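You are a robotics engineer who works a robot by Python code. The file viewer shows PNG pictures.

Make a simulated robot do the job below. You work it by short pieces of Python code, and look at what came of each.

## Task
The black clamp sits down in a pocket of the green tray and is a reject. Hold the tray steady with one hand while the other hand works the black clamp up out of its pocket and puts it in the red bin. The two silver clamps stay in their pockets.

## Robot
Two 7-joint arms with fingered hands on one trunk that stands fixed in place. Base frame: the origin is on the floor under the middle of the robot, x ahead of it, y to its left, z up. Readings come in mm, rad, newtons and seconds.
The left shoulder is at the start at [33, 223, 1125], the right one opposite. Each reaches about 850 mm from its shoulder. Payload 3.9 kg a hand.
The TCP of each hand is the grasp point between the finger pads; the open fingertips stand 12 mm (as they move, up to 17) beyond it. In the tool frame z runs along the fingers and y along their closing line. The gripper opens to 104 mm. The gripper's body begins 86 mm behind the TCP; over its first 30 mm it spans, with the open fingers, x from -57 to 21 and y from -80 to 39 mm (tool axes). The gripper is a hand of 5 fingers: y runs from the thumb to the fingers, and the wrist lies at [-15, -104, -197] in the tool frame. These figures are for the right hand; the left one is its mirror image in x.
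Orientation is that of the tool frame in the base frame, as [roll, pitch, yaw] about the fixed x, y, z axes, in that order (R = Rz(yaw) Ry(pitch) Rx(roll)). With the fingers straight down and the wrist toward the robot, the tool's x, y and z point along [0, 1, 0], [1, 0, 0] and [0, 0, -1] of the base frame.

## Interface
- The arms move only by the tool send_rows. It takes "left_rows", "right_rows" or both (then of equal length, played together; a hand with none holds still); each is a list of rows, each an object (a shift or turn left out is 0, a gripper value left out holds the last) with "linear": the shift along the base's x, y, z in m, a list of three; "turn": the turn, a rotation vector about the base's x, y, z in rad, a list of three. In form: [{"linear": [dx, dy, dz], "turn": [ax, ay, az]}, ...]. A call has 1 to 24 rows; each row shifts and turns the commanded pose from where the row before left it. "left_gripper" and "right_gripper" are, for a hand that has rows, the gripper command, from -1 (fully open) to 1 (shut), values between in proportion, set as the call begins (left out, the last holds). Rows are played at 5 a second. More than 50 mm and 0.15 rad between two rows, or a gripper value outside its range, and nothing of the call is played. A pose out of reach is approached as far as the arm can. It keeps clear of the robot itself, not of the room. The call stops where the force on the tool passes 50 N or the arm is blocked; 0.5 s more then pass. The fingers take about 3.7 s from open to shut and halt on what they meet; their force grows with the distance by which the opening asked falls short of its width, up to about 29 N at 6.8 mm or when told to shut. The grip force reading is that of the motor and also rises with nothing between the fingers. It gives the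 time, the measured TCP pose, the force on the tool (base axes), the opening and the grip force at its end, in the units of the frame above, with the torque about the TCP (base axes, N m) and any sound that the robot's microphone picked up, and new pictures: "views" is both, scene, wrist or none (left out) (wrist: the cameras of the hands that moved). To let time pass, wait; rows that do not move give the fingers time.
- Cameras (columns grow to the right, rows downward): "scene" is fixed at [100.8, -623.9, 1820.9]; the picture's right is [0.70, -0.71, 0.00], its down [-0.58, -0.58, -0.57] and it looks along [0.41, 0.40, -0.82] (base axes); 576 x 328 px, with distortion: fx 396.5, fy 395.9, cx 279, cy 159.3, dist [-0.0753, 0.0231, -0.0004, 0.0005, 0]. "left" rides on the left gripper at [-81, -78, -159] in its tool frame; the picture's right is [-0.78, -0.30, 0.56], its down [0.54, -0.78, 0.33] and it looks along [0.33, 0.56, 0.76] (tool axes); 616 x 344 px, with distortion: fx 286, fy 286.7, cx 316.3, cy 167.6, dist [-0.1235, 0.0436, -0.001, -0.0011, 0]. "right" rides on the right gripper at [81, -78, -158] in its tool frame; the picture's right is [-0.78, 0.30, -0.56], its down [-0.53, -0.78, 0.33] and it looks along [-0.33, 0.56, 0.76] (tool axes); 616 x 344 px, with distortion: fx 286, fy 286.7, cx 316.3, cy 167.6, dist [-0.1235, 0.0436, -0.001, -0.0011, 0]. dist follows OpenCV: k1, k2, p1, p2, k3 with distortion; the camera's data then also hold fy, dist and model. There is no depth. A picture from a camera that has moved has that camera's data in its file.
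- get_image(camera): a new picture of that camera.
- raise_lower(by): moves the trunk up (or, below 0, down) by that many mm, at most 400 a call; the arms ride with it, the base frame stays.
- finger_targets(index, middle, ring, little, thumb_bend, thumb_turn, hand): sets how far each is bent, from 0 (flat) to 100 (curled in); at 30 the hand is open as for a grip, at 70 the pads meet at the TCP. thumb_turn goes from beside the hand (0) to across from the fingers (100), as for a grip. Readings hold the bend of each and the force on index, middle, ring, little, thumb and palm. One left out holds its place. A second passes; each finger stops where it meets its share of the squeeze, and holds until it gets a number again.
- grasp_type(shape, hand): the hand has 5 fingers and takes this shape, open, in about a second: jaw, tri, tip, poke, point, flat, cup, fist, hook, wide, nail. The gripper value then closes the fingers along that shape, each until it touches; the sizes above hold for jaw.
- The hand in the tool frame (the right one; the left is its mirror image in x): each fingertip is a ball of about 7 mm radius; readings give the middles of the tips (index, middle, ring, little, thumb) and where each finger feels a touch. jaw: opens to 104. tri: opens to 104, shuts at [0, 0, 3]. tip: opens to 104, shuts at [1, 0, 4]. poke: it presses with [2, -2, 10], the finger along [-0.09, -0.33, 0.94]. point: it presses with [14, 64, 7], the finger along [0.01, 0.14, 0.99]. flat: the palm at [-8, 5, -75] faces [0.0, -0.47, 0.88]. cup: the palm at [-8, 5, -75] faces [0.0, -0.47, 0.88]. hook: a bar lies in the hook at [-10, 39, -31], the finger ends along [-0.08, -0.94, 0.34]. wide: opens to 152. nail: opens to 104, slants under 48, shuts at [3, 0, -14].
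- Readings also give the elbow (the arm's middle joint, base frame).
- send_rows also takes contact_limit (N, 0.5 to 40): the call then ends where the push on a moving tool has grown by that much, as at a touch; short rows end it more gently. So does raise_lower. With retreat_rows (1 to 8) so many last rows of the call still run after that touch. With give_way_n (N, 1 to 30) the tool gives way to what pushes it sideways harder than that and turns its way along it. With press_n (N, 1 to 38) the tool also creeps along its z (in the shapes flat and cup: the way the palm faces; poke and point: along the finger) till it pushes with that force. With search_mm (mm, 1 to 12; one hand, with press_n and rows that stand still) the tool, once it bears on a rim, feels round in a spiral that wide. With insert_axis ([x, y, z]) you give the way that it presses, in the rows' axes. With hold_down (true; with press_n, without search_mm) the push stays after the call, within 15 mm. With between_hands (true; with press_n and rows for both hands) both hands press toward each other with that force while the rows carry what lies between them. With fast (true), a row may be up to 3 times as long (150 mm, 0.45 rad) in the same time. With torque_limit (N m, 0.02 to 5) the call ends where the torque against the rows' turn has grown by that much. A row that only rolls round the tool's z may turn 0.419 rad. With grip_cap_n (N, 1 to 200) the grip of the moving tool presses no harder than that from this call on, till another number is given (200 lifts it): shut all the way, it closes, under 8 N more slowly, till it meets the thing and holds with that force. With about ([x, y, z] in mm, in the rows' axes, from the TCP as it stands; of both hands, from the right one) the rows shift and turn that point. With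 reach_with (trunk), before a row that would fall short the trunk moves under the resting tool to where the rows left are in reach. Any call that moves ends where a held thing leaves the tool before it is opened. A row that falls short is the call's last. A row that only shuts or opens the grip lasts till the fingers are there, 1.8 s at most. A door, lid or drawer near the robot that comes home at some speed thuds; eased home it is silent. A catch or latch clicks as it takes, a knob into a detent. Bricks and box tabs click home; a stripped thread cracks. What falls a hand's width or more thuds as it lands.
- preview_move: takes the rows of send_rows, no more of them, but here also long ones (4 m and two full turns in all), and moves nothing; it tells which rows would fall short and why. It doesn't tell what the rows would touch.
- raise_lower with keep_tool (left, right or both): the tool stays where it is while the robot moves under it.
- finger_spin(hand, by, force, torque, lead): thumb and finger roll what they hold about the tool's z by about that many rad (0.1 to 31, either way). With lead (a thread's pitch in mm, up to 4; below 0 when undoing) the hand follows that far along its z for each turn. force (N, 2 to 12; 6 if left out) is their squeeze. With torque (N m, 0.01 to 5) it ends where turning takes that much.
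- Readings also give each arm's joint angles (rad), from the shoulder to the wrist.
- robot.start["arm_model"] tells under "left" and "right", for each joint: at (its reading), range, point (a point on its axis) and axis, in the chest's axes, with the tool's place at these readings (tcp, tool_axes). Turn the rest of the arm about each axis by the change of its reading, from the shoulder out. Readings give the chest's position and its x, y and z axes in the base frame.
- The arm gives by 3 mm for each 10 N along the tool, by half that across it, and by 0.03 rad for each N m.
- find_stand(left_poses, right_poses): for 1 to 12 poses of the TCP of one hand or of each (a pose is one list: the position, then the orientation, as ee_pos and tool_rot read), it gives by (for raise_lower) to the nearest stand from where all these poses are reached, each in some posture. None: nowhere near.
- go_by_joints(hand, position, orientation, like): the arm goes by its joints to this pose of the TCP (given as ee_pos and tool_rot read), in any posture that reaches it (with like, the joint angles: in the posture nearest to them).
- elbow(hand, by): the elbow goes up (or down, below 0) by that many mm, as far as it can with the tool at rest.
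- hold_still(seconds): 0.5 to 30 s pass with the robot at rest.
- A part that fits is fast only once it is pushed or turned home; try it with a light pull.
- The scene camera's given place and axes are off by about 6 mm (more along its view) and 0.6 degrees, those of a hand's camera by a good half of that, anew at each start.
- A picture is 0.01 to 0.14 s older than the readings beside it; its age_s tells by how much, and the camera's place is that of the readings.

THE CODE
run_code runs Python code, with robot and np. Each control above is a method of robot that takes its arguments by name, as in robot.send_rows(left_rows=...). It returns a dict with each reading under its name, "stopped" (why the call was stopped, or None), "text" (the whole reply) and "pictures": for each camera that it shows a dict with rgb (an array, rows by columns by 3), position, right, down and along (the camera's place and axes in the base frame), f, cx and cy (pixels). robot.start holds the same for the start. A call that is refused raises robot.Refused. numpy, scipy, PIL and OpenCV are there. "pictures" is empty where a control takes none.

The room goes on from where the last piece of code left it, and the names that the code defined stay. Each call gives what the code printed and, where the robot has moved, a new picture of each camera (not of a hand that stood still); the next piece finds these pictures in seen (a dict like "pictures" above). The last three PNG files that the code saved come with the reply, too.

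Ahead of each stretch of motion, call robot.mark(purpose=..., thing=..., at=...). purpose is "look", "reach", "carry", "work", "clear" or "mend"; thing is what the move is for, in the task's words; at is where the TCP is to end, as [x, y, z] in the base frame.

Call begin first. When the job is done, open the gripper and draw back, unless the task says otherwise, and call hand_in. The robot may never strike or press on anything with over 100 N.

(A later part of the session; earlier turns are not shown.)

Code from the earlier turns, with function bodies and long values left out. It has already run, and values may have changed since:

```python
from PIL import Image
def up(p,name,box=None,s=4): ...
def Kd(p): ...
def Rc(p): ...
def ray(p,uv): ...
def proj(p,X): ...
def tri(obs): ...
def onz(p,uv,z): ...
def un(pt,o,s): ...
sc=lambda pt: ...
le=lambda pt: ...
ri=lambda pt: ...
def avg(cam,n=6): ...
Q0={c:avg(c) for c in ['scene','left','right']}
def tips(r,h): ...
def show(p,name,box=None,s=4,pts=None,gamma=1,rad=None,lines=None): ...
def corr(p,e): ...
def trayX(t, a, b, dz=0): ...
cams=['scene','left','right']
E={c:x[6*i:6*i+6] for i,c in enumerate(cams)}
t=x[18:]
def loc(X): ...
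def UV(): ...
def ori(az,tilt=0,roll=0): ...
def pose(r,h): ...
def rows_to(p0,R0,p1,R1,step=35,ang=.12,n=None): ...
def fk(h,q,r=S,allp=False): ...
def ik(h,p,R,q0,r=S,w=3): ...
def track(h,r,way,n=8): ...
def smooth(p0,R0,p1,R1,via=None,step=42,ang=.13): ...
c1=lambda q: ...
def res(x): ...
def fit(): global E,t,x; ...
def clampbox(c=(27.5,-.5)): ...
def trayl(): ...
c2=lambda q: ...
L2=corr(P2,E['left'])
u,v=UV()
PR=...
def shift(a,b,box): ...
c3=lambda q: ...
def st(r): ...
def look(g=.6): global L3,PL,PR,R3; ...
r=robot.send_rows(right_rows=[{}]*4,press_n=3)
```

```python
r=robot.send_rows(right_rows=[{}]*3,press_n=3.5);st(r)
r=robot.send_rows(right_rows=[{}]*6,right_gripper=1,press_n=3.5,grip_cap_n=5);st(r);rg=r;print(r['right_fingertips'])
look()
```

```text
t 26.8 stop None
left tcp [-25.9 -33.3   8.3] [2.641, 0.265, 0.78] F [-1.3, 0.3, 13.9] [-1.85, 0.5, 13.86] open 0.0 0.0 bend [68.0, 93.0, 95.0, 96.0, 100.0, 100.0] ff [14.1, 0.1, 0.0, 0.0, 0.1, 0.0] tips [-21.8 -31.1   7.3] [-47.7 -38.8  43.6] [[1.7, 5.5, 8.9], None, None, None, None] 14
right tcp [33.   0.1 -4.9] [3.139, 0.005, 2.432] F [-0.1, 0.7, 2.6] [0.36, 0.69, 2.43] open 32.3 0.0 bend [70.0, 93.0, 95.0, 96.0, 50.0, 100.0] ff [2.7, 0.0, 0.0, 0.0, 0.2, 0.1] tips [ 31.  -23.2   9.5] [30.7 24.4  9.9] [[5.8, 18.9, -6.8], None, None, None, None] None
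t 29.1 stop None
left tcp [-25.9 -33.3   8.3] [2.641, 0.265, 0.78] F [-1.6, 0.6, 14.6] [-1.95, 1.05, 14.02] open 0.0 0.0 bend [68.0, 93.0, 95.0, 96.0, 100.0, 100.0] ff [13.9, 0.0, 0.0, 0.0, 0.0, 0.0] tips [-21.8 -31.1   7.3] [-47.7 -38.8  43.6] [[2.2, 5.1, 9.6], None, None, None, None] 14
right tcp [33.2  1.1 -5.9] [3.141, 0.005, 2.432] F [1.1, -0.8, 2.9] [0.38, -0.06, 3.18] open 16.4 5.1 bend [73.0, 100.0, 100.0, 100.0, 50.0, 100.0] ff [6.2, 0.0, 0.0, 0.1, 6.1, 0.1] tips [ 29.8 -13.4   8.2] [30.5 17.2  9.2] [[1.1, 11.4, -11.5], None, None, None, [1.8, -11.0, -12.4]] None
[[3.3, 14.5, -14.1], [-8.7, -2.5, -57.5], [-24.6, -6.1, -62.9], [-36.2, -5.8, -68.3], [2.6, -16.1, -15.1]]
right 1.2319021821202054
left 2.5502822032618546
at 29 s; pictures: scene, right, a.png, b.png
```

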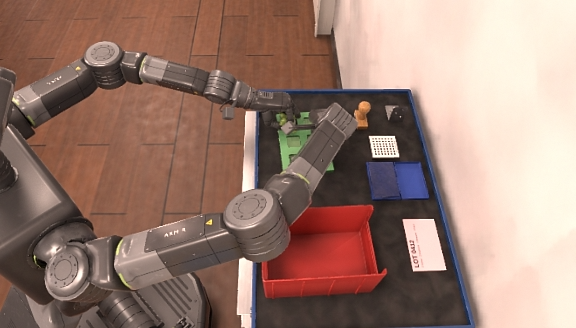

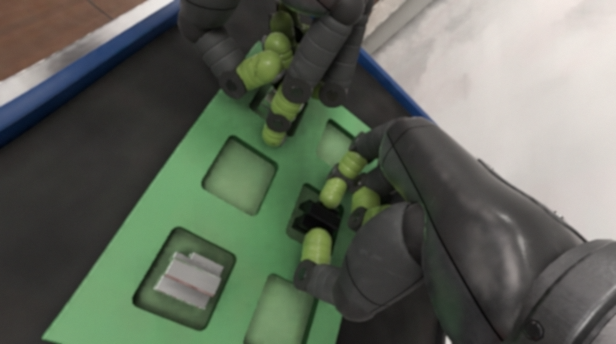

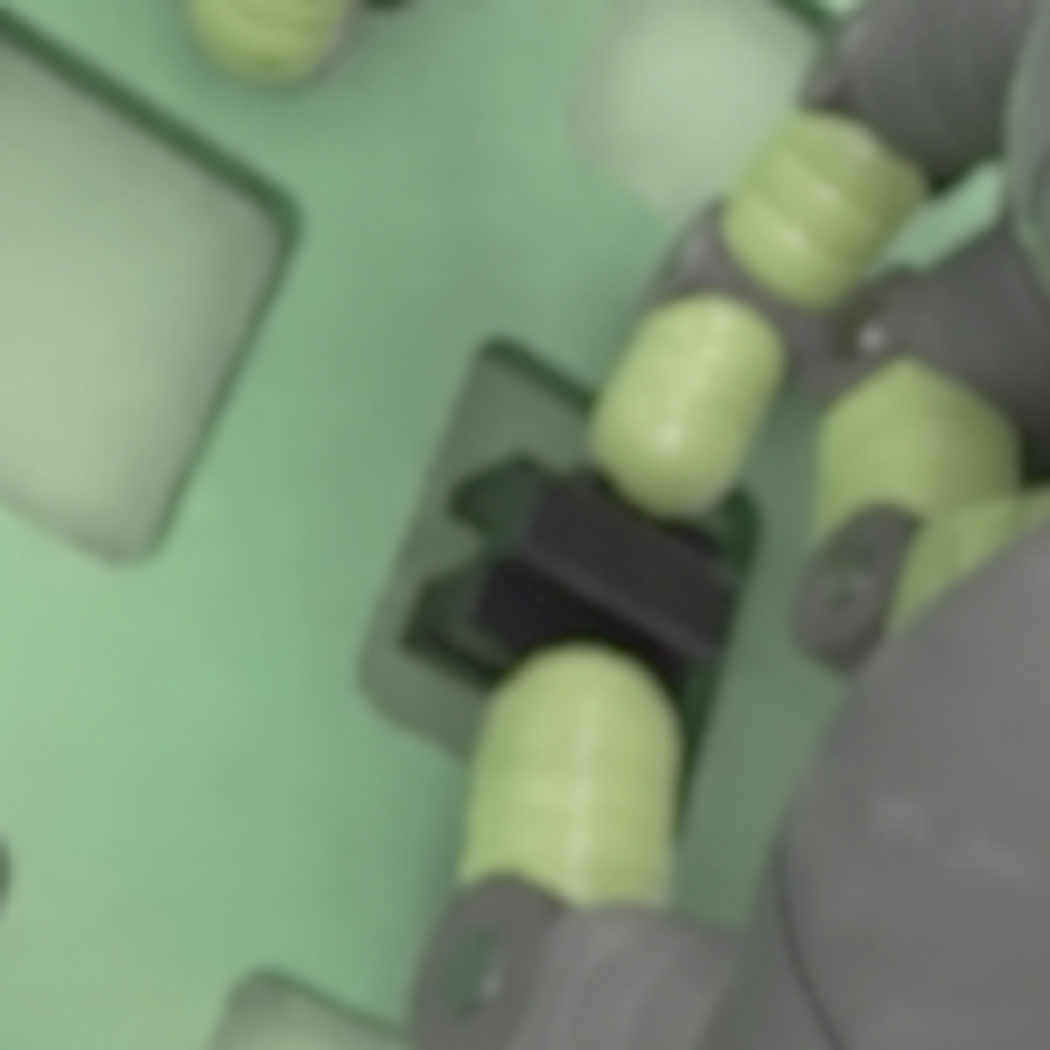

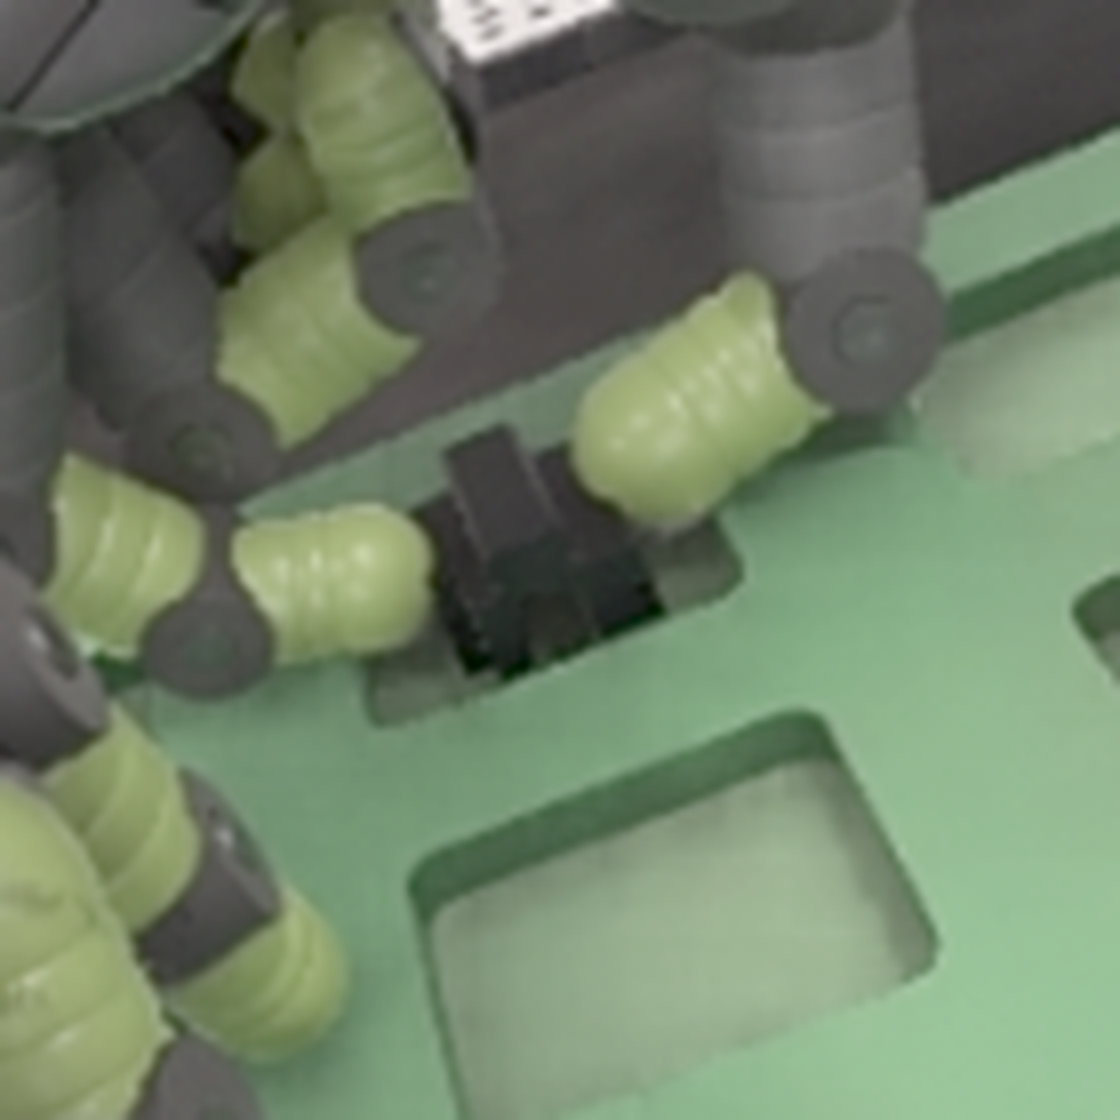

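```python
robot.mark(purpose='work',thing='black clamp',at=trayX(t,33,1,10).round().tolist())
r=robot.send_rows(right_rows=[{'linear':[0,0,d/1000]} for d in (1,1.5,1.5,1.5)]);st(r);print(r['right_fingertips'])
look()
```

```text
t 30.3 stop None
left tcp [-25.9 -33.3   8.3] [2.641, 0.265, 0.78] F [-1.5, 1.5, 14.1] None open 0.0 0.1 bend [68.0, 93.0, 95.0, 96.0, 100.0, 100.0] ff [13.7, 0.0, 0.0, 0.0, 0.0, 0.1] tips [-21.8 -31.1   7.3] [-47.7 -38.8  43.6] [[1.8, 4.5, 9.5], None, None, None, None] 14
right tcp [32.5  1.7 -1.1] [3.141, 0.005, 2.432] F [-0.3, 0.2, 0.1] None open 15.7 4.7 bend [73.0, 100.0, 100.0, 100.0, 50.0, 100.0] ff [4.7, 0.0, 0.1, 0.1, 4.5, 0.0] tips [ 29.6 -13.2  11.5] [29.8 17.8 14. ] [[2.3, 10.3, -10.5], None, None, None, [2.0, -10.7, -11.4]] None
[[2.8, 14.9, -12.6], [-8.7, -2.5, -57.5], [-24.9, -5.9, -63.7], [-36.2, -5.8, -68.3], [2.6, -16.1, -15.1]]
right 2.0572381833282996
left 1.6738334340078527
at 30 s; pictures: scene, right, a.png, b.png
```

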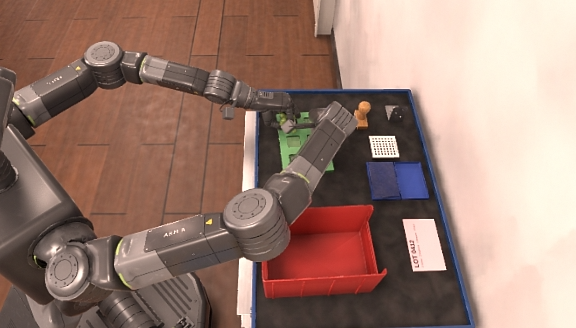

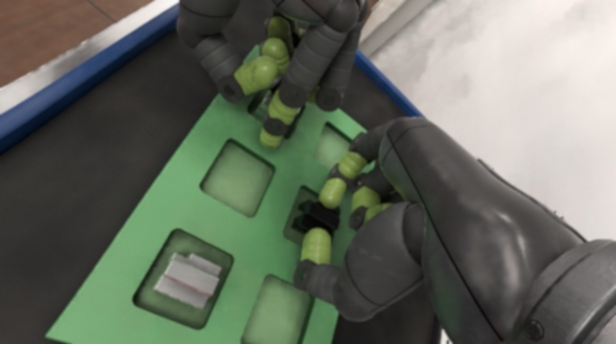

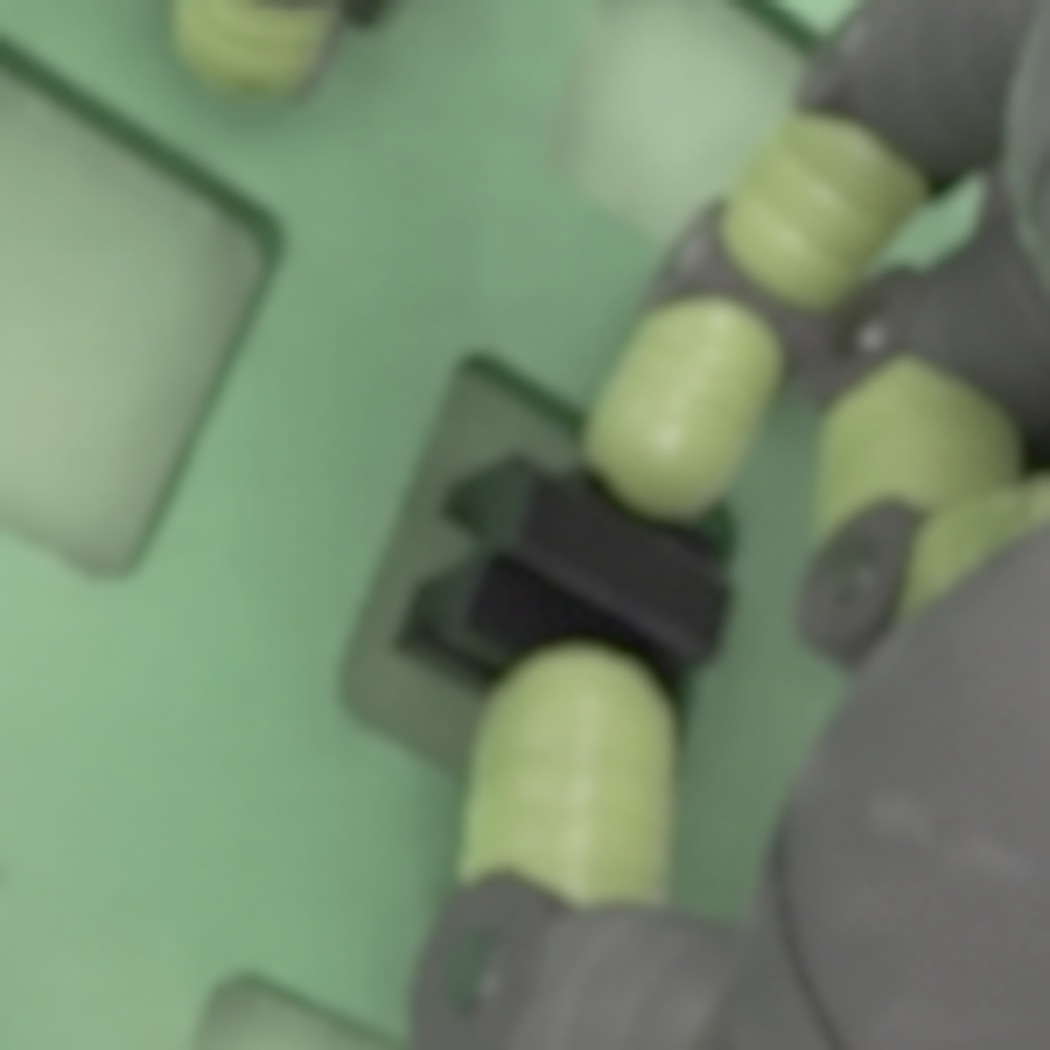

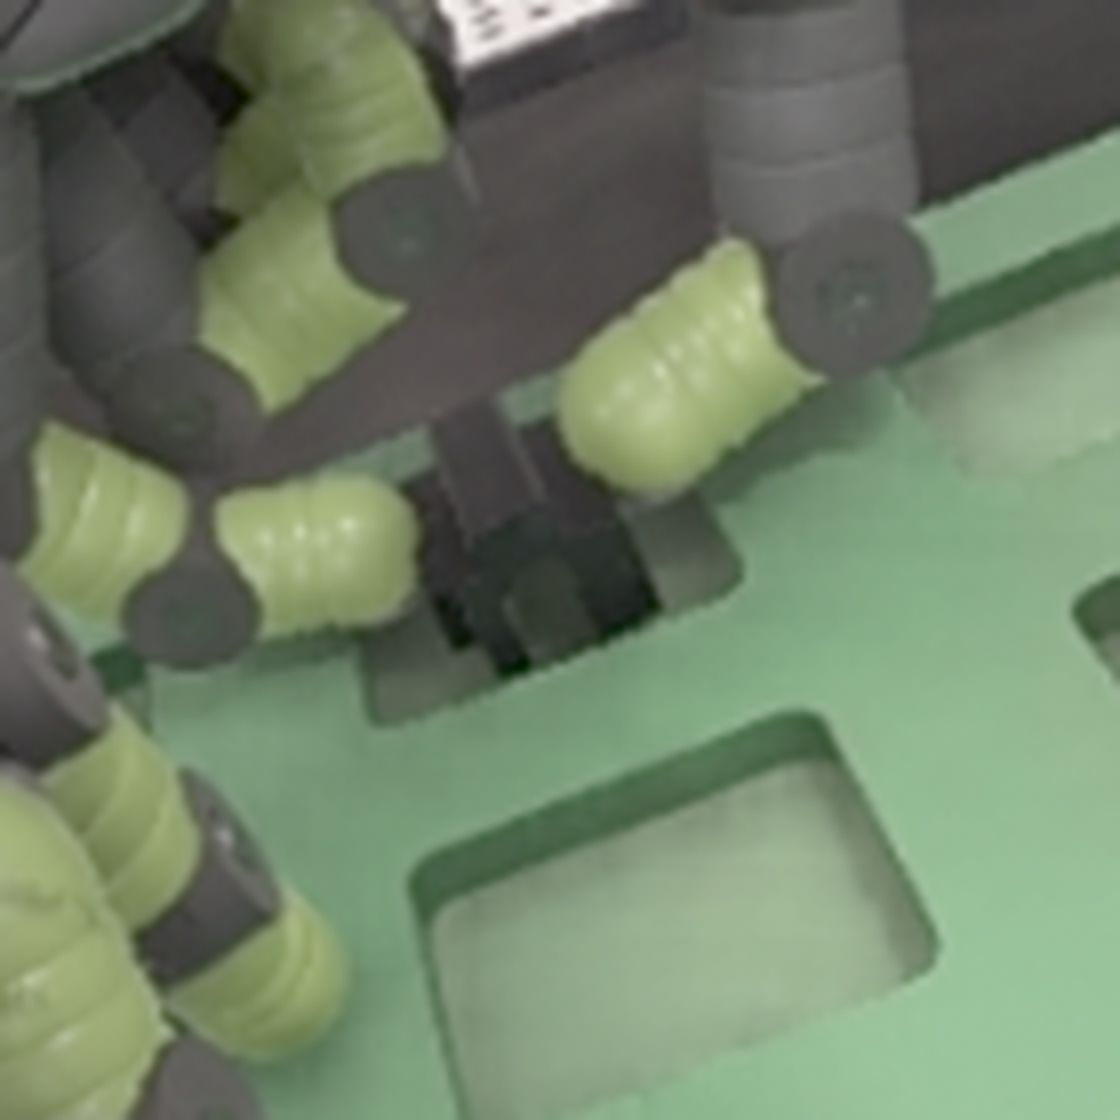

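```python
C0={c:corr(Q0[c],E[c]) for c in cams}
show(C0['right'],'a.png',(210,145,380,295),7,gamma=.7)
show(C0['scene'],'b.png',(250,195,400,310),8,gamma=.7)
for a,b in [((104,655),(248,181)),((118,1003),(284,279)),((130,1088),(250,276)),((600,755),(318,175))]:
    X,e=tri([(C0['scene'],sc(a)[1]),(C0['right'],np.array(b,float))]);print('bin',X.round(),loc(X),e)
# tray thickness
D=onz(L2,c2((1274,393)),t[2])
for h in (10,12,14,16): print(h,(proj(L2,D-[0,0,h])[0]-[250,90]+.5)*4)
```

```text
bin [ 357. -346. 1089.] [-126.8  259.3  119. ] [array([ 0.4, -0.7]), array([-0.4,  1.1])]
bin [ 259. -452. 1087.] [-132.1  404.4  117. ] [array([ 0.2, -0.3]), array([-0.2,  0.4])]
bin [ 265. -451.  955.] [-128.7  399.   -15. ] [array([ 0.8, -0.8]), array([-0.6,  1.2])]
bin [ 521. -502.  966.] [ 99.5 271.2  -3.7] [array([0., 0.]), array([-0., -0.])]
10 [1271.29779044  449.05594048]
12 [1270.65951825  459.70902625]
14 [1270.0205849   470.21738338]
16 [1269.38130415  480.5836832 ]
at 30 s; pictures: a.png, b.png
```

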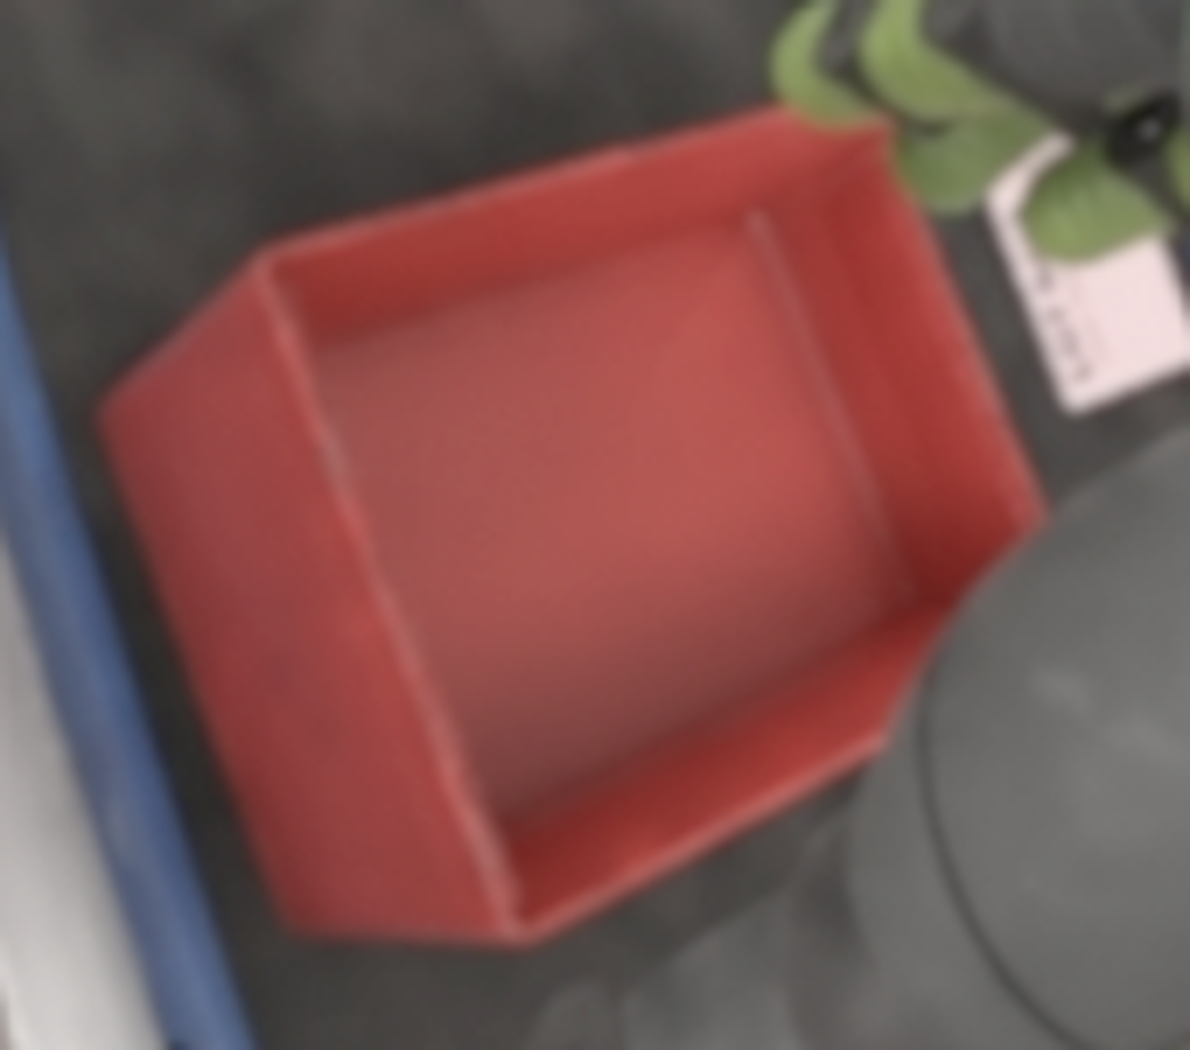

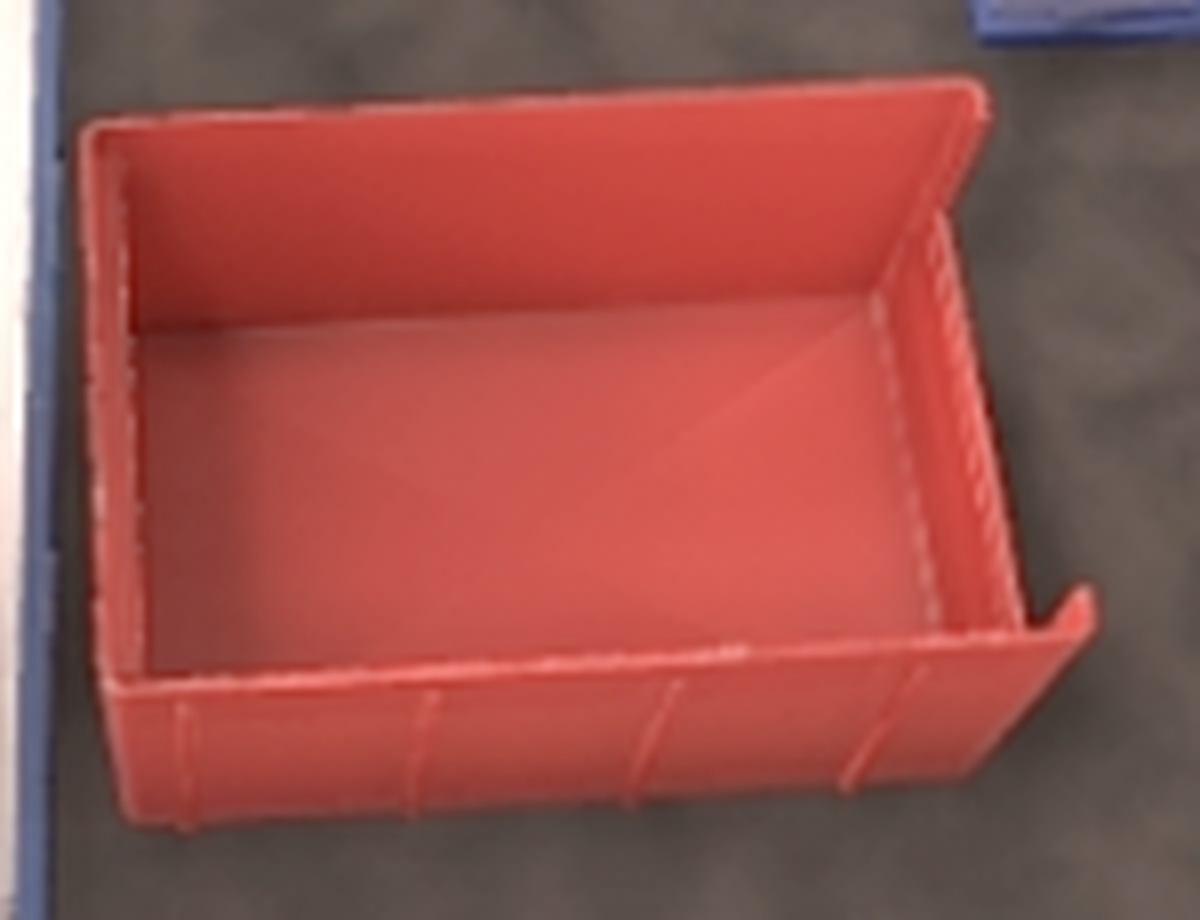

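```python
bc=np.array([onz(C0['scene'],un(q,(250,195),8),1086) for q in [(84,122),(985,75),(1100,630),(103,692)]]);print(bc.round())
bm=bc.mean(0);ba=(bc[1]-bc[0]+bc[2]-bc[3]);ba/=np.linalg.norm(ba);bn=np.array([-ba[1],ba[0],0]);print(bm,np.degrees(np.arctan2(ba[1],ba[0])))
p0,R0=pose(r,'right')
for az in (-42,-30,-20):
    RB=ori(az);pB=bm+25*ba+(15+(az+42)*.5)*bn;pB[2]=967
    pA=np.r_[pB[:2],1130]
    rows=rows_to(p0,R0,p0+[0,0,30],R0,n=1)+rows_to(p0+[0,0,30],R0,pA,RB,n=12)+rows_to(pA,RB,pB,RB,n=5)
    print(az,pB.round(),robot.preview_move(right_rows=rows)['text'])
    q,e=track('right',r,[(pA,RB),(pB,RB)]);print(q.round(2),e,fk('right',q,allp=True)[2][[3,5]].round())
```

```text
[[ 357. -343. 1086.]
 [ 530. -502. 1086.]
 [ 429. -611. 1086.]
 [ 256. -452. 1086.]]
[ 393.27701011 -477.41407962 1086.        ] -42.56221930887077
-42 [ 422. -483.  967.] every row is in reach
right fingertips at the last pose, as now bent (base frame): [[436.0, -490.0, 979.0], [414.0, -488.0, 1023.0], [401.0, -497.0, 1030.0], [394.0, -506.0, 1035.0], [413.0, -470.0, 981.0]]
[-0.07  2.28 -0.23  2.04  1.3  -0.75  1.56] 0.012870840525468842 [[  84. -473. 1330.]
 [ 332. -425. 1164.]]
-30 [ 426. -479.  967.] every row is in reach
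right fingertips at the last pose, as now bent (base frame): [[442.0, -484.0, 979.0], [420.0, -486.0, 1023.0], [410.0, -498.0, 1030.0], [404.0, -508.0, 1035.0], [415.0, -469.0, 981.0]]
[ 0.08  2.04 -0.21  2.03  1.27 -0.85  1.22] 0.009014773777607054 [[  52. -517. 1269.]
 [ 326. -441. 1164.]]
-20 [ 429. -475.  967.] every row is in reach
right fingertips at the last pose, as now bent (base frame): [[446.0, -477.0, 979.0], [425.0, -482.0, 1023.0], [417.0, -496.0, 1030.0], [413.0, -506.0, 1035.0], [417.0, -466.0, 981.0]]
[ 0.27  1.82 -0.25  2.    1.28 -0.96  0.9 ] 0.007989911138773455 [[  36. -541. 1204.]
 [ 324. -454. 1164.]]
at 30 s; pictures: scene
```

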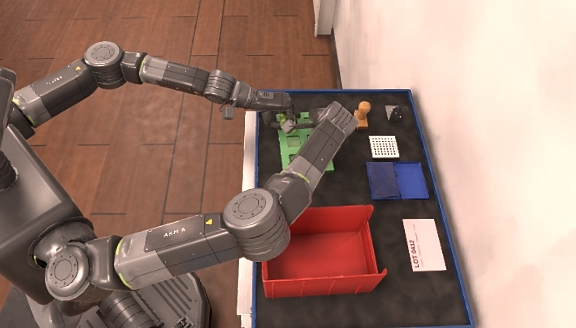

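```python
PRa=PR
robot.mark(purpose='work',thing='black clamp',at=(p0+[0,0,18]).round().tolist())
r=robot.send_rows(right_rows=[{'linear':[0,0,d/1000]} for d in (3,5,6,4)]);st(r);print(r['right_fingertips'])
look()
Image.fromarray(np.hstack([show(p,None,(285,175,355,270),9,gamma=.5) for p in (PRa,PR)])).save('a.png')
```

```text
t 31.4 stop None
left tcp [-25.9 -33.3   8.3] [2.641, 0.265, 0.78] F [-2.1, 0.9, 13.2] None open 0.0 0.1 bend [68.0, 93.0, 95.0, 96.0, 100.0, 100.0] ff [13.9, 0.1, 0.0, 0.1, 0.0, 0.1] tips [-21.  -30.8   7.3] [-47.7 -38.8  43.6] [[2.1, 5.0, 8.7], None, None, None, None] 14
right tcp [32.7 -0.2 16.2] [3.141, 0.005, 2.432] F [-0.7, 0.0, 1.0] None open 16.4 5.0 bend [73.0, 100.0, 100.0, 100.0, 50.0, 100.0] ff [5.1, 0.0, 0.1, 0.0, 5.1, 0.0] tips [ 28.8 -15.3  30.4] [29.8 17.4 31.1] [[0.8, 10.3, -10.0], None, None, None, [2.8, -11.7, -12.2]] None
[[3.8, 15.1, -14.2], [-8.7, -2.5, -57.5], [-25.4, -5.5, -64.4], [-36.2, -5.8, -68.3], [2.8, -17.6, -14.9]]
right 7.413964185039767
left 9.345912929125138
at 31 s; pictures: scene, right, b.png, a.png
```

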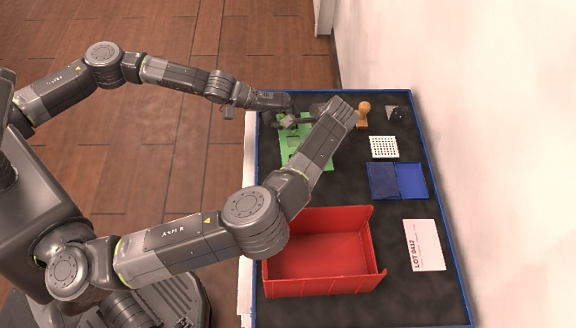

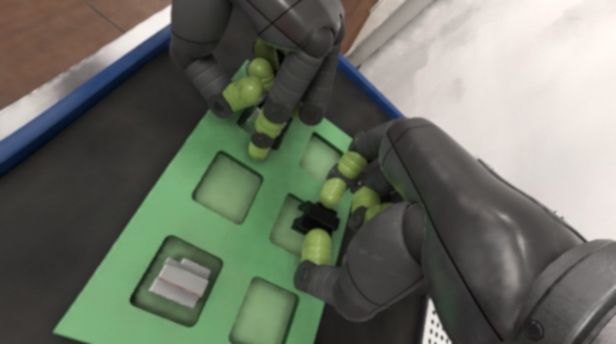

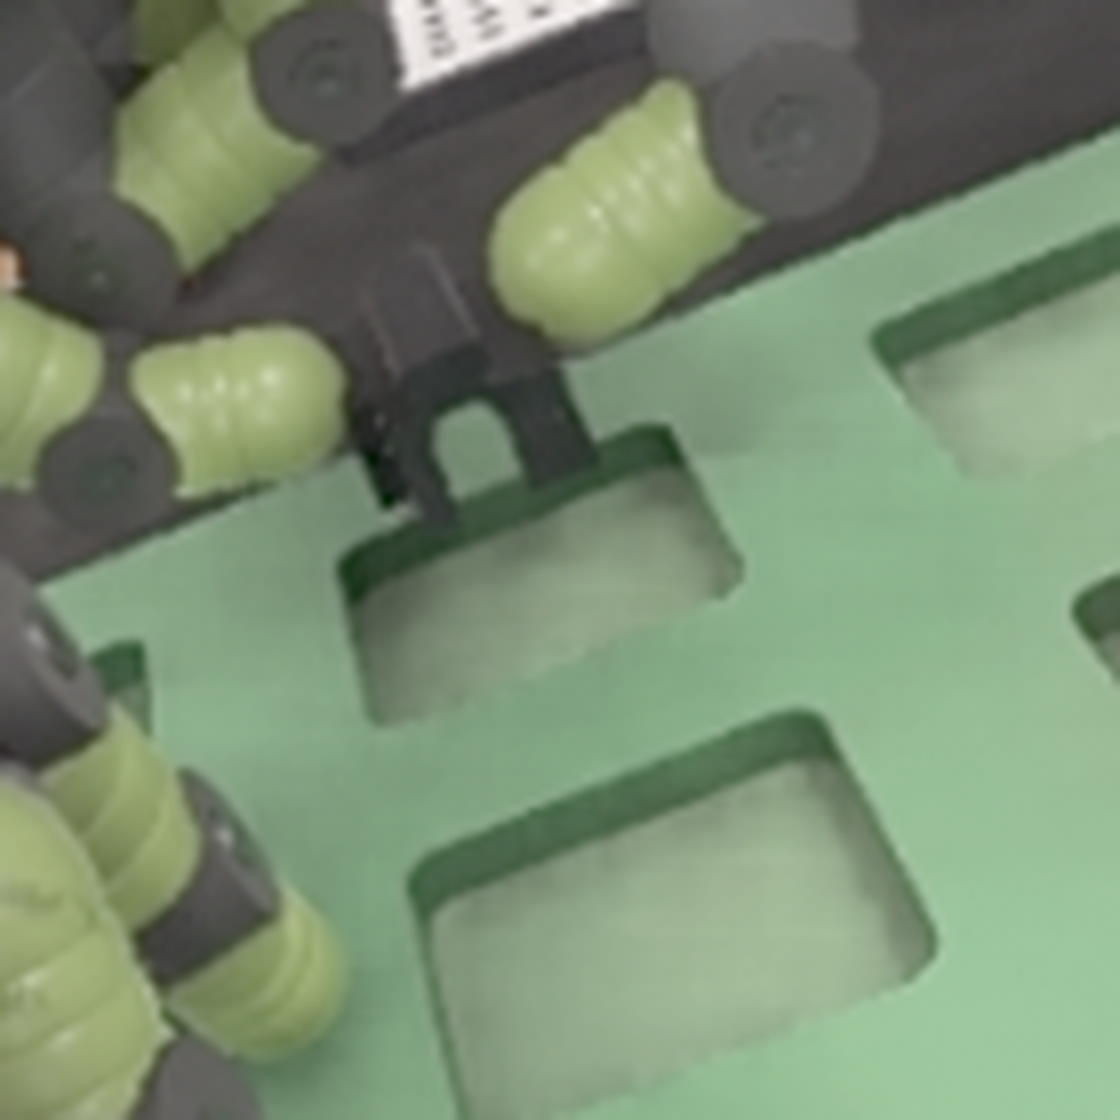

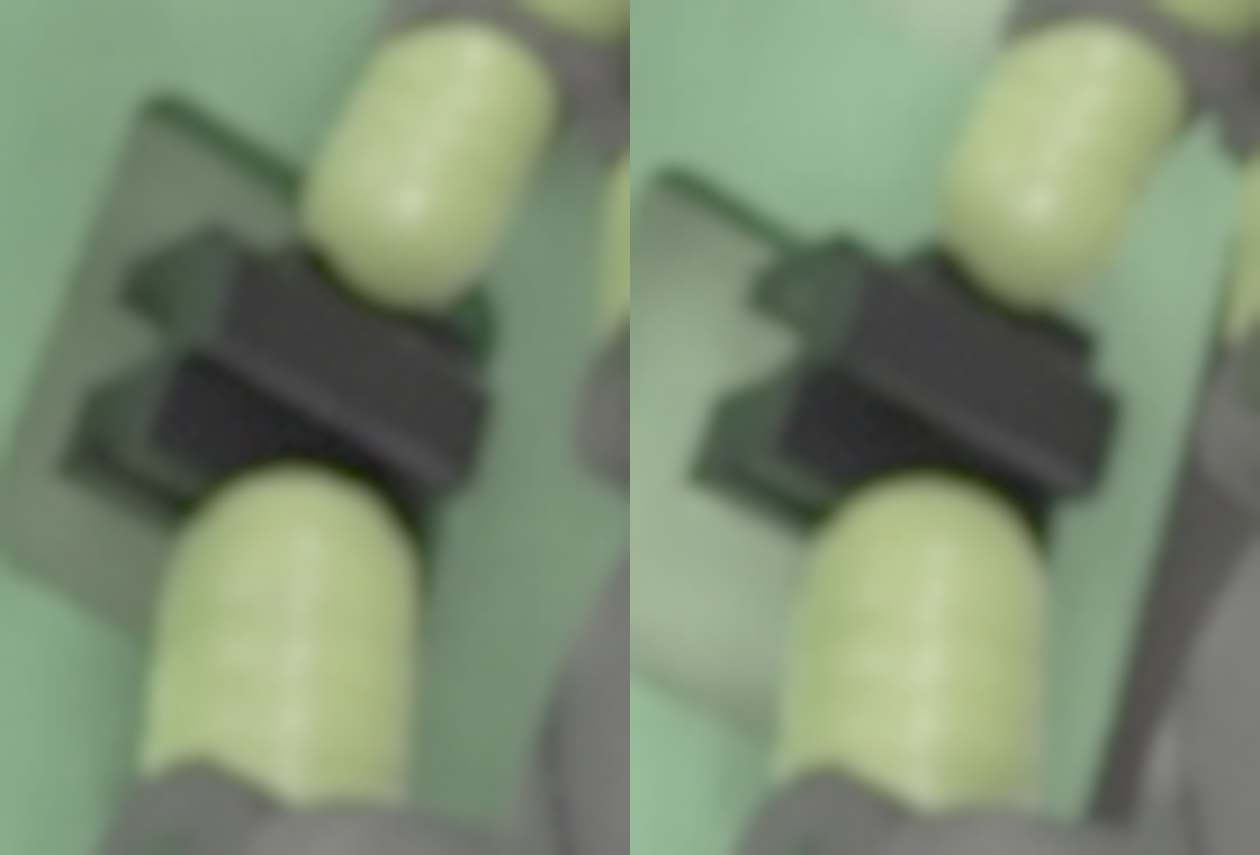

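```python
p0,R0=pose(r,'right')
RB=ori(-32);pB=bm+25*ba+19*bn;pB[2]=967
pA=np.r_[pB[:2],1105]
rows=smooth(p0,R0,pA,RB,via=[p0+[0,0,150]+40*v,np.r_[pB[:2],1190]+20*bn],step=34,ang=.11)
Pp=p0+np.cumsum([q['linear'] for q in rows],0)*1000
print(len(rows),[(round((P-bm)@ba),round((P-bm)@bn),round(P[2])) for P in Pp])
pv=robot.preview_move(right_rows=rows)['text'];print(pv)
ok=all(P[2]>1110 for P in Pp if 35<(P-bm)@bn<150)
if pv.startswith('every') and ok:
    robot.mark(purpose='carry',thing='black clamp',at=pB.round().tolist())
    r=robot.send_rows(right_rows=rows);st(r);print(r['right_ee_pos'],r['right_elbow'],r['right_joint angles'])
    PR=avg('right',4);R3=corr(PR,E['right'])
    ring=lambda z:[np.r_[(bc[i]*(1-s)+bc[(i+1)%4]*s)[:2],z] for i in range(4) for s in np.linspace(0,1,8)]
    show(R3,'a.png',None,2,pts=[np.r_[pB[:2],962]],lines=[ring(1086),ring(962)],gamma=.7)
```

```text
18 [(35, 333, 999), (35, 326, 1016), (35, 315, 1034), (35, 300, 1054), (34, 281, 1074), (33, 258, 1092), (33, 231, 1109), (32, 201, 1123), (30, 171, 1134), (29, 140, 1141), (28, 112, 1145), (27, 86, 1145), (26, 65, 1142), (26, 47, 1136), (25, 35, 1129), (25, 26, 1121), (25, 21, 1112), (25, 19, 1105)]
every row is in reach
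right fingertips at the last pose, as now bent (base frame): [[439.0, -486.0, 1119.0], [417.0, -488.0, 1162.0], [407.0, -500.0, 1169.0], [400.0, -509.0, 1174.0], [412.0, -470.0, 1120.0]]
t 36.1 stop None
left tcp [-26.3 -33.2   8.1] [2.639, 0.265, 0.779] F [-0.7, -0.2, 14.1] None open 0.0 0.0 bend [68.0, 93.0, 95.0, 96.0, 100.0, 100.0] ff [14.2, 0.0, 0.1, 0.1, 0.0, 0.0] tips [-21.4 -30.7   7.1] [-48.2 -38.7  43.3] [[1.7, 4.9, 9.8], None, None, None, None] 14
right tcp [ 12.6 318.3 132.8] [3.141, -0.006, 1.016] F [0.9, -0.7, -0.8] None open 16.5 5.0 bend [73.0, 100.0, 100.0, 100.0, 50.0, 100.0] ff [5.1, 0.1, 0.0, 0.1, 5.2, 0.0] tips [ 26.9 312.3 147. ] [ -5.2 318.4 147.7] [[1.4, 9.8, -10.4], None, None, None, [1.9, -11.1, -12.0]] None
[424.5, -481.2, 1102.8] [29.3, -494.1, 1312.7] [0.208, 2.166, -0.024, 1.88, 1.662, -1.075, 0.944]
right 4.1200512181616835
at 36 s; pictures: scene, right, a.png
```

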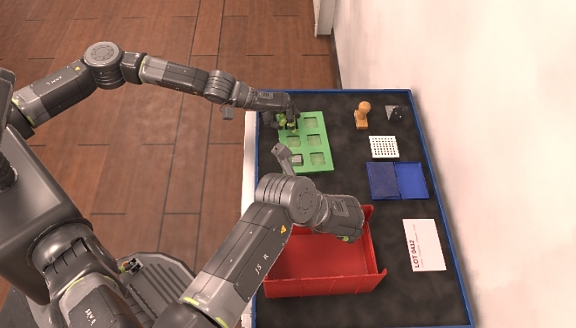

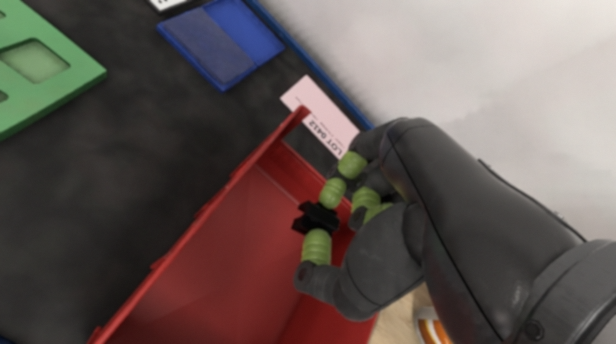

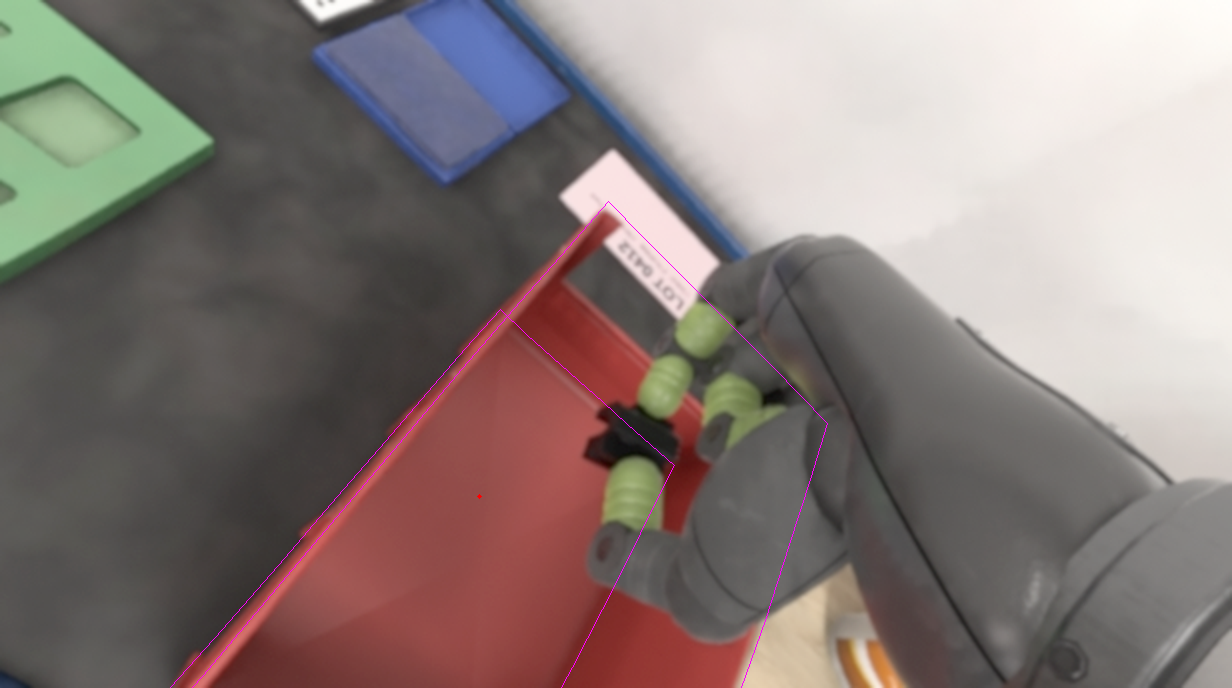

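```python
p0,R0=pose(r,'right')
robot.mark(purpose='carry',thing='black clamp',at=[round(p0[0]),round(p0[1]),965])
r=robot.send_rows(right_rows=smooth(p0,R0,np.r_[p0[:2],981],R0,step=26));st(r)
if not r['stopped']:
    dz=r['right_ee_pos'][2]-964.5
    r=robot.send_rows(right_rows=[{'linear':[0,0,-dz*f/1000]} for f in (.3,.25,.2,.15,.1)],contact_limit=2.5);st(r)
print(r['right_ee_pos'],r['right_elbow'])
```

```text
t 37.7 stop None
left tcp [-26.1 -33.3   8.2] [2.639, 0.265, 0.779] F [0.9, -0.7, 14.1] None open 0.0 0.1 bend [68.0, 93.0, 95.0, 96.0, 100.0, 100.0] ff [14.1, 0.0, 0.1, 0.1, 0.0, 0.0] tips [-21.2 -30.7   7.2] [-48.  -38.8  43.4] [[2.2, 5.3, 9.5], None, None, None, None] 14
right tcp [ 12.5 316.3  11.2] [3.141, -0.006, 1.016] F [0.4, -0.5, 0.5] None open 16.5 5.2 bend [73.0, 100.0, 100.0, 100.0, 50.0, 100.0] ff [5.2, 0.1, 0.0, 0.0, 5.1, 0.1] tips [ 26.8 310.3  25.4] [ -5.4 316.4  26.1] [[0.6, 9.5, -10.3], None, None, None, [1.8, -10.5, -12.1]] None
t 39.2 stop None
left tcp [-25.9 -33.3   8.2] [2.639, 0.265, 0.779] F [0.4, -0.4, 13.9] None open 0.0 0.1 bend [68.0, 93.0, 95.0, 96.0, 100.0, 100.0] ff [14.0, 0.0, 0.0, 0.0, 0.0, 0.0] tips [-21.2 -30.1   6.8] [-47.8 -38.8  43.4] [[1.0, 4.3, 8.7], None, None, None, None] 14
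right tcp [ 12.2 317.7  -4.4] [3.141, -0.006, 1.016] F [-0.4, 0.2, 0.0] None open 16.5 4.8 bend [73.0, 100.0, 100.0, 100.0, 50.0, 100.0] ff [5.2, 0.1, 0.0, 0.1, 5.1, 0.0] tips [ 26.6 311.7   9.8] [ -5.6 317.8  10.5] [[1.4, 10.2, -10.3], None, None, None, [2.0, -10.9, -11.9]] None
[424.6, -480.5, 965.6] [53.9, -522.8, 1263.8]
at 39 s; pictures: scene, right
```

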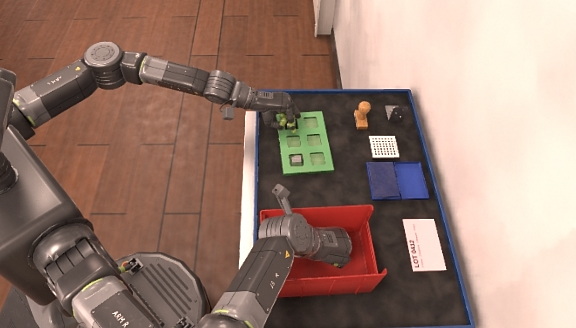

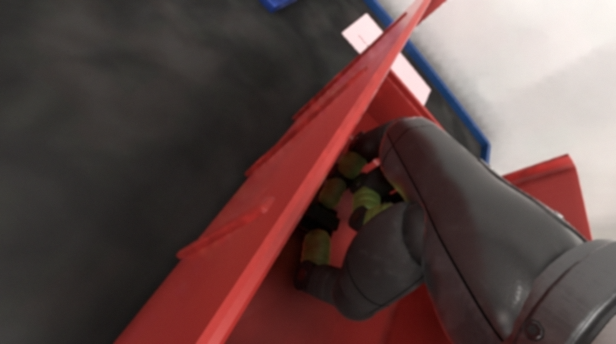

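```python
p0,R0=pose(r,'right');pl,Rl=pose(r,'left')
pE=np.r_[(p0-50*ba-5*bn)[:2],1175];pEl=pl+[0,0,110]-55*u-35*v
robot.mark(purpose='clear',thing='black clamp',at=pE.round().tolist())
r=robot.send_rows(right_rows=[{}],right_gripper=1-2*38/104,grip_cap_n=200);st(r)
if r['right_opening']>28 and max(r['right_finger forces'])<1:
    r=robot.send_rows(right_rows=[{'linear':[0,0,d/1000]} for d in (6,12,16)],left_rows=[{'linear':[0,0,d/1000]} for d in (4,8,14)]);st(r)
    p0,R0=pose(r,'right');pl,Rl=pose(r,'left')
    rr=smooth(p0,R0,pE,R0,via=[p0+[0,0,130]],step=32);n=len(rr)
    a=np.linspace(0,1,n+1);ds=np.diff(.45*a+.55*(3*a**2-2*a**3))
    ll=[{'linear':((pEl-pl)*d/1000).tolist()} for d in ds]
    pv=robot.preview_move(right_rows=rr,left_rows=ll)['text'];print(pv)
    if pv.startswith('every') and not r['stopped']:
        r=robot.send_rows(right_rows=rr,left_rows=ll,right_gripper=-1,left_gripper=-1);print(r['text'])
SC3=avg('scene',4);PR=avg('right',4);PL=avg('left',3)
Image.fromarray(np.hstack([show(p,None,(245,85,460,310),3,gamma=.8) for p in (Q0['scene'],SC3)])).save('a.png')
show(PR,'b.png',None,2,gamma=.7)
```

```text
t 40.7 stop None
left tcp [-25.9 -33.3   8.2] [2.639, 0.265, 0.779] F [-0.4, -1.0, 14.2] [0.14, -0.5, 14.09] open 0.0 0.0 bend [68.0, 93.0, 95.0, 96.0, 100.0, 100.0] ff [14.1, 0.0, 0.0, 0.1, 0.0, 0.0] tips [-21.2 -30.1   6.8] [-47.8 -38.8  43.4] [[1.2, 4.9, 9.1], None, None, None, None] 14
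right tcp [ 12.6 317.7  -4.2] [3.141, -0.006, 1.016] F [-0.4, -0.6, 0.4] [-0.02, -0.08, -0.1] open 37.4 0.0 bend [66.0, 93.0, 96.0, 97.0, 45.0, 100.0] ff [0.0, 0.0, 0.0, 0.0, 0.1, 0.0] tips [ 37.7 312.1   9.5] [-13.9 320.8  10.8] None None
t 42.7 stop None
left tcp [-24.2 -34.1  24.7] [2.655, 0.262, 0.788] F [0.3, 0.3, 0.2] None open 0.0 0.0 bend [71.0, 93.0, 95.0, 96.0, 100.0, 100.0] ff [0.1, 0.1, 0.0, 0.0, 0.0, 0.0] tips [-24.7 -30.5  22.5] [-45.6 -39.4  60.3] None None
right tcp [ 13.6 317.7  29.6] [3.141, -0.006, 1.016] F [-0.6, 0.7, -0.7] None open 37.4 0.0 bend [66.0, 93.0, 95.0, 96.0, 45.0, 100.0] ff [0.0, 0.0, 0.0, 0.0, 0.0, 0.0] tips [ 38.8 312.1  43.3] [-12.8 320.8  44.6] None None
every row is in reach
left fingertips at the last pose, as now bent (base frame): [[601.0, -127.0, 1085.0], [599.0, -94.0, 1123.0], [607.0, -77.0, 1124.0], [613.0, -65.0, 1127.0], [591.0, -108.0, 1122.0]]
right fingertips at the last pose, as now bent (base frame): [[406.0, -462.0, 1190.0], [375.0, -456.0, 1223.0], [364.0, -468.0, 1231.0], [357.0, -477.0, 1238.0], [361.0, -435.0, 1191.0]]
time: 44.8
left_ee_pos: [602.3, -123.7, 1086.5]
left_tool_rot: [2.657, 0.262, 0.785]
left_ft_force: [0.0, -0.9, 0.6]
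left_torque: [-0.01, -0.03, 0.0]
left_opening: 0.0
left_grip_force: 0.1
left_shape: poke
left_bend: [71.0, 93.0, 95.0, 96.0, 100.0, 100.0]
left_finger forces: [0.0, 0.0, 0.0, 0.1, 0.0, 0.0]
left_fingertips: [[-1.8, 1.2, 2.6], [8.5, -3.6, -47.2], [25.0, -7.1, -55.0], [36.5, -7.8, -62.3], [-5.7, -2.7, -41.4]]
left_joint angles: [1.813, 0.297, -1.566, 1.381, -1.763, 0.534, -2.485]
left_elbow: [345.8, 298.5, 1177.5]
right_ee_pos: [383.1, -450.4, 1174.8]
right_tool_rot: [3.141, -0.006, 1.016]
right_ft_force: [0.2, -0.1, 0.5]
right_torque: [-0.03, -0.03, -0.01]
right_opening: 103.4
right_grip_force: 0.0
right_shape: nail
right_bend: [30.0, 93.0, 95.0, 96.0, 30.0, 97.0]
right_finger forces: [0.0, 0.0, 0.0, 0.0, 0.0, 0.0]
right_fingertips: [[-0.1, 58.6, 2.8], [-9.8, -4.2, -47.3], [-25.6, -7.2, -55.0], [-36.1, -7.9, -62.3], [0.2, -59.5, 1.4]]
right_joint angles: [0.363, 2.262, 0.038, 1.902, 1.831, -1.232, 0.897]
right_elbow: [-5.2, -475.8, 1330.9]
left joints allow a turn about the tool's z of: [0.0, -2.094]
right joints allow a turn about the tool's z of: [1.745, -2.443]
trunk travel left (down, up): [-244.0, 148.0]
chest position: [-6.7, -0.4, 1128.0]
chest axes: [[0.9968, 0.0001, -0.0804], [0.0, 1.0, 0.0015], [0.0804, -0.0015, 0.9968]]
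scene 0.8155928890018067
right 8.689990121312796
left 4.430687166515655
at 45 s; pictures: scene, right, left, a.png, b.png
```

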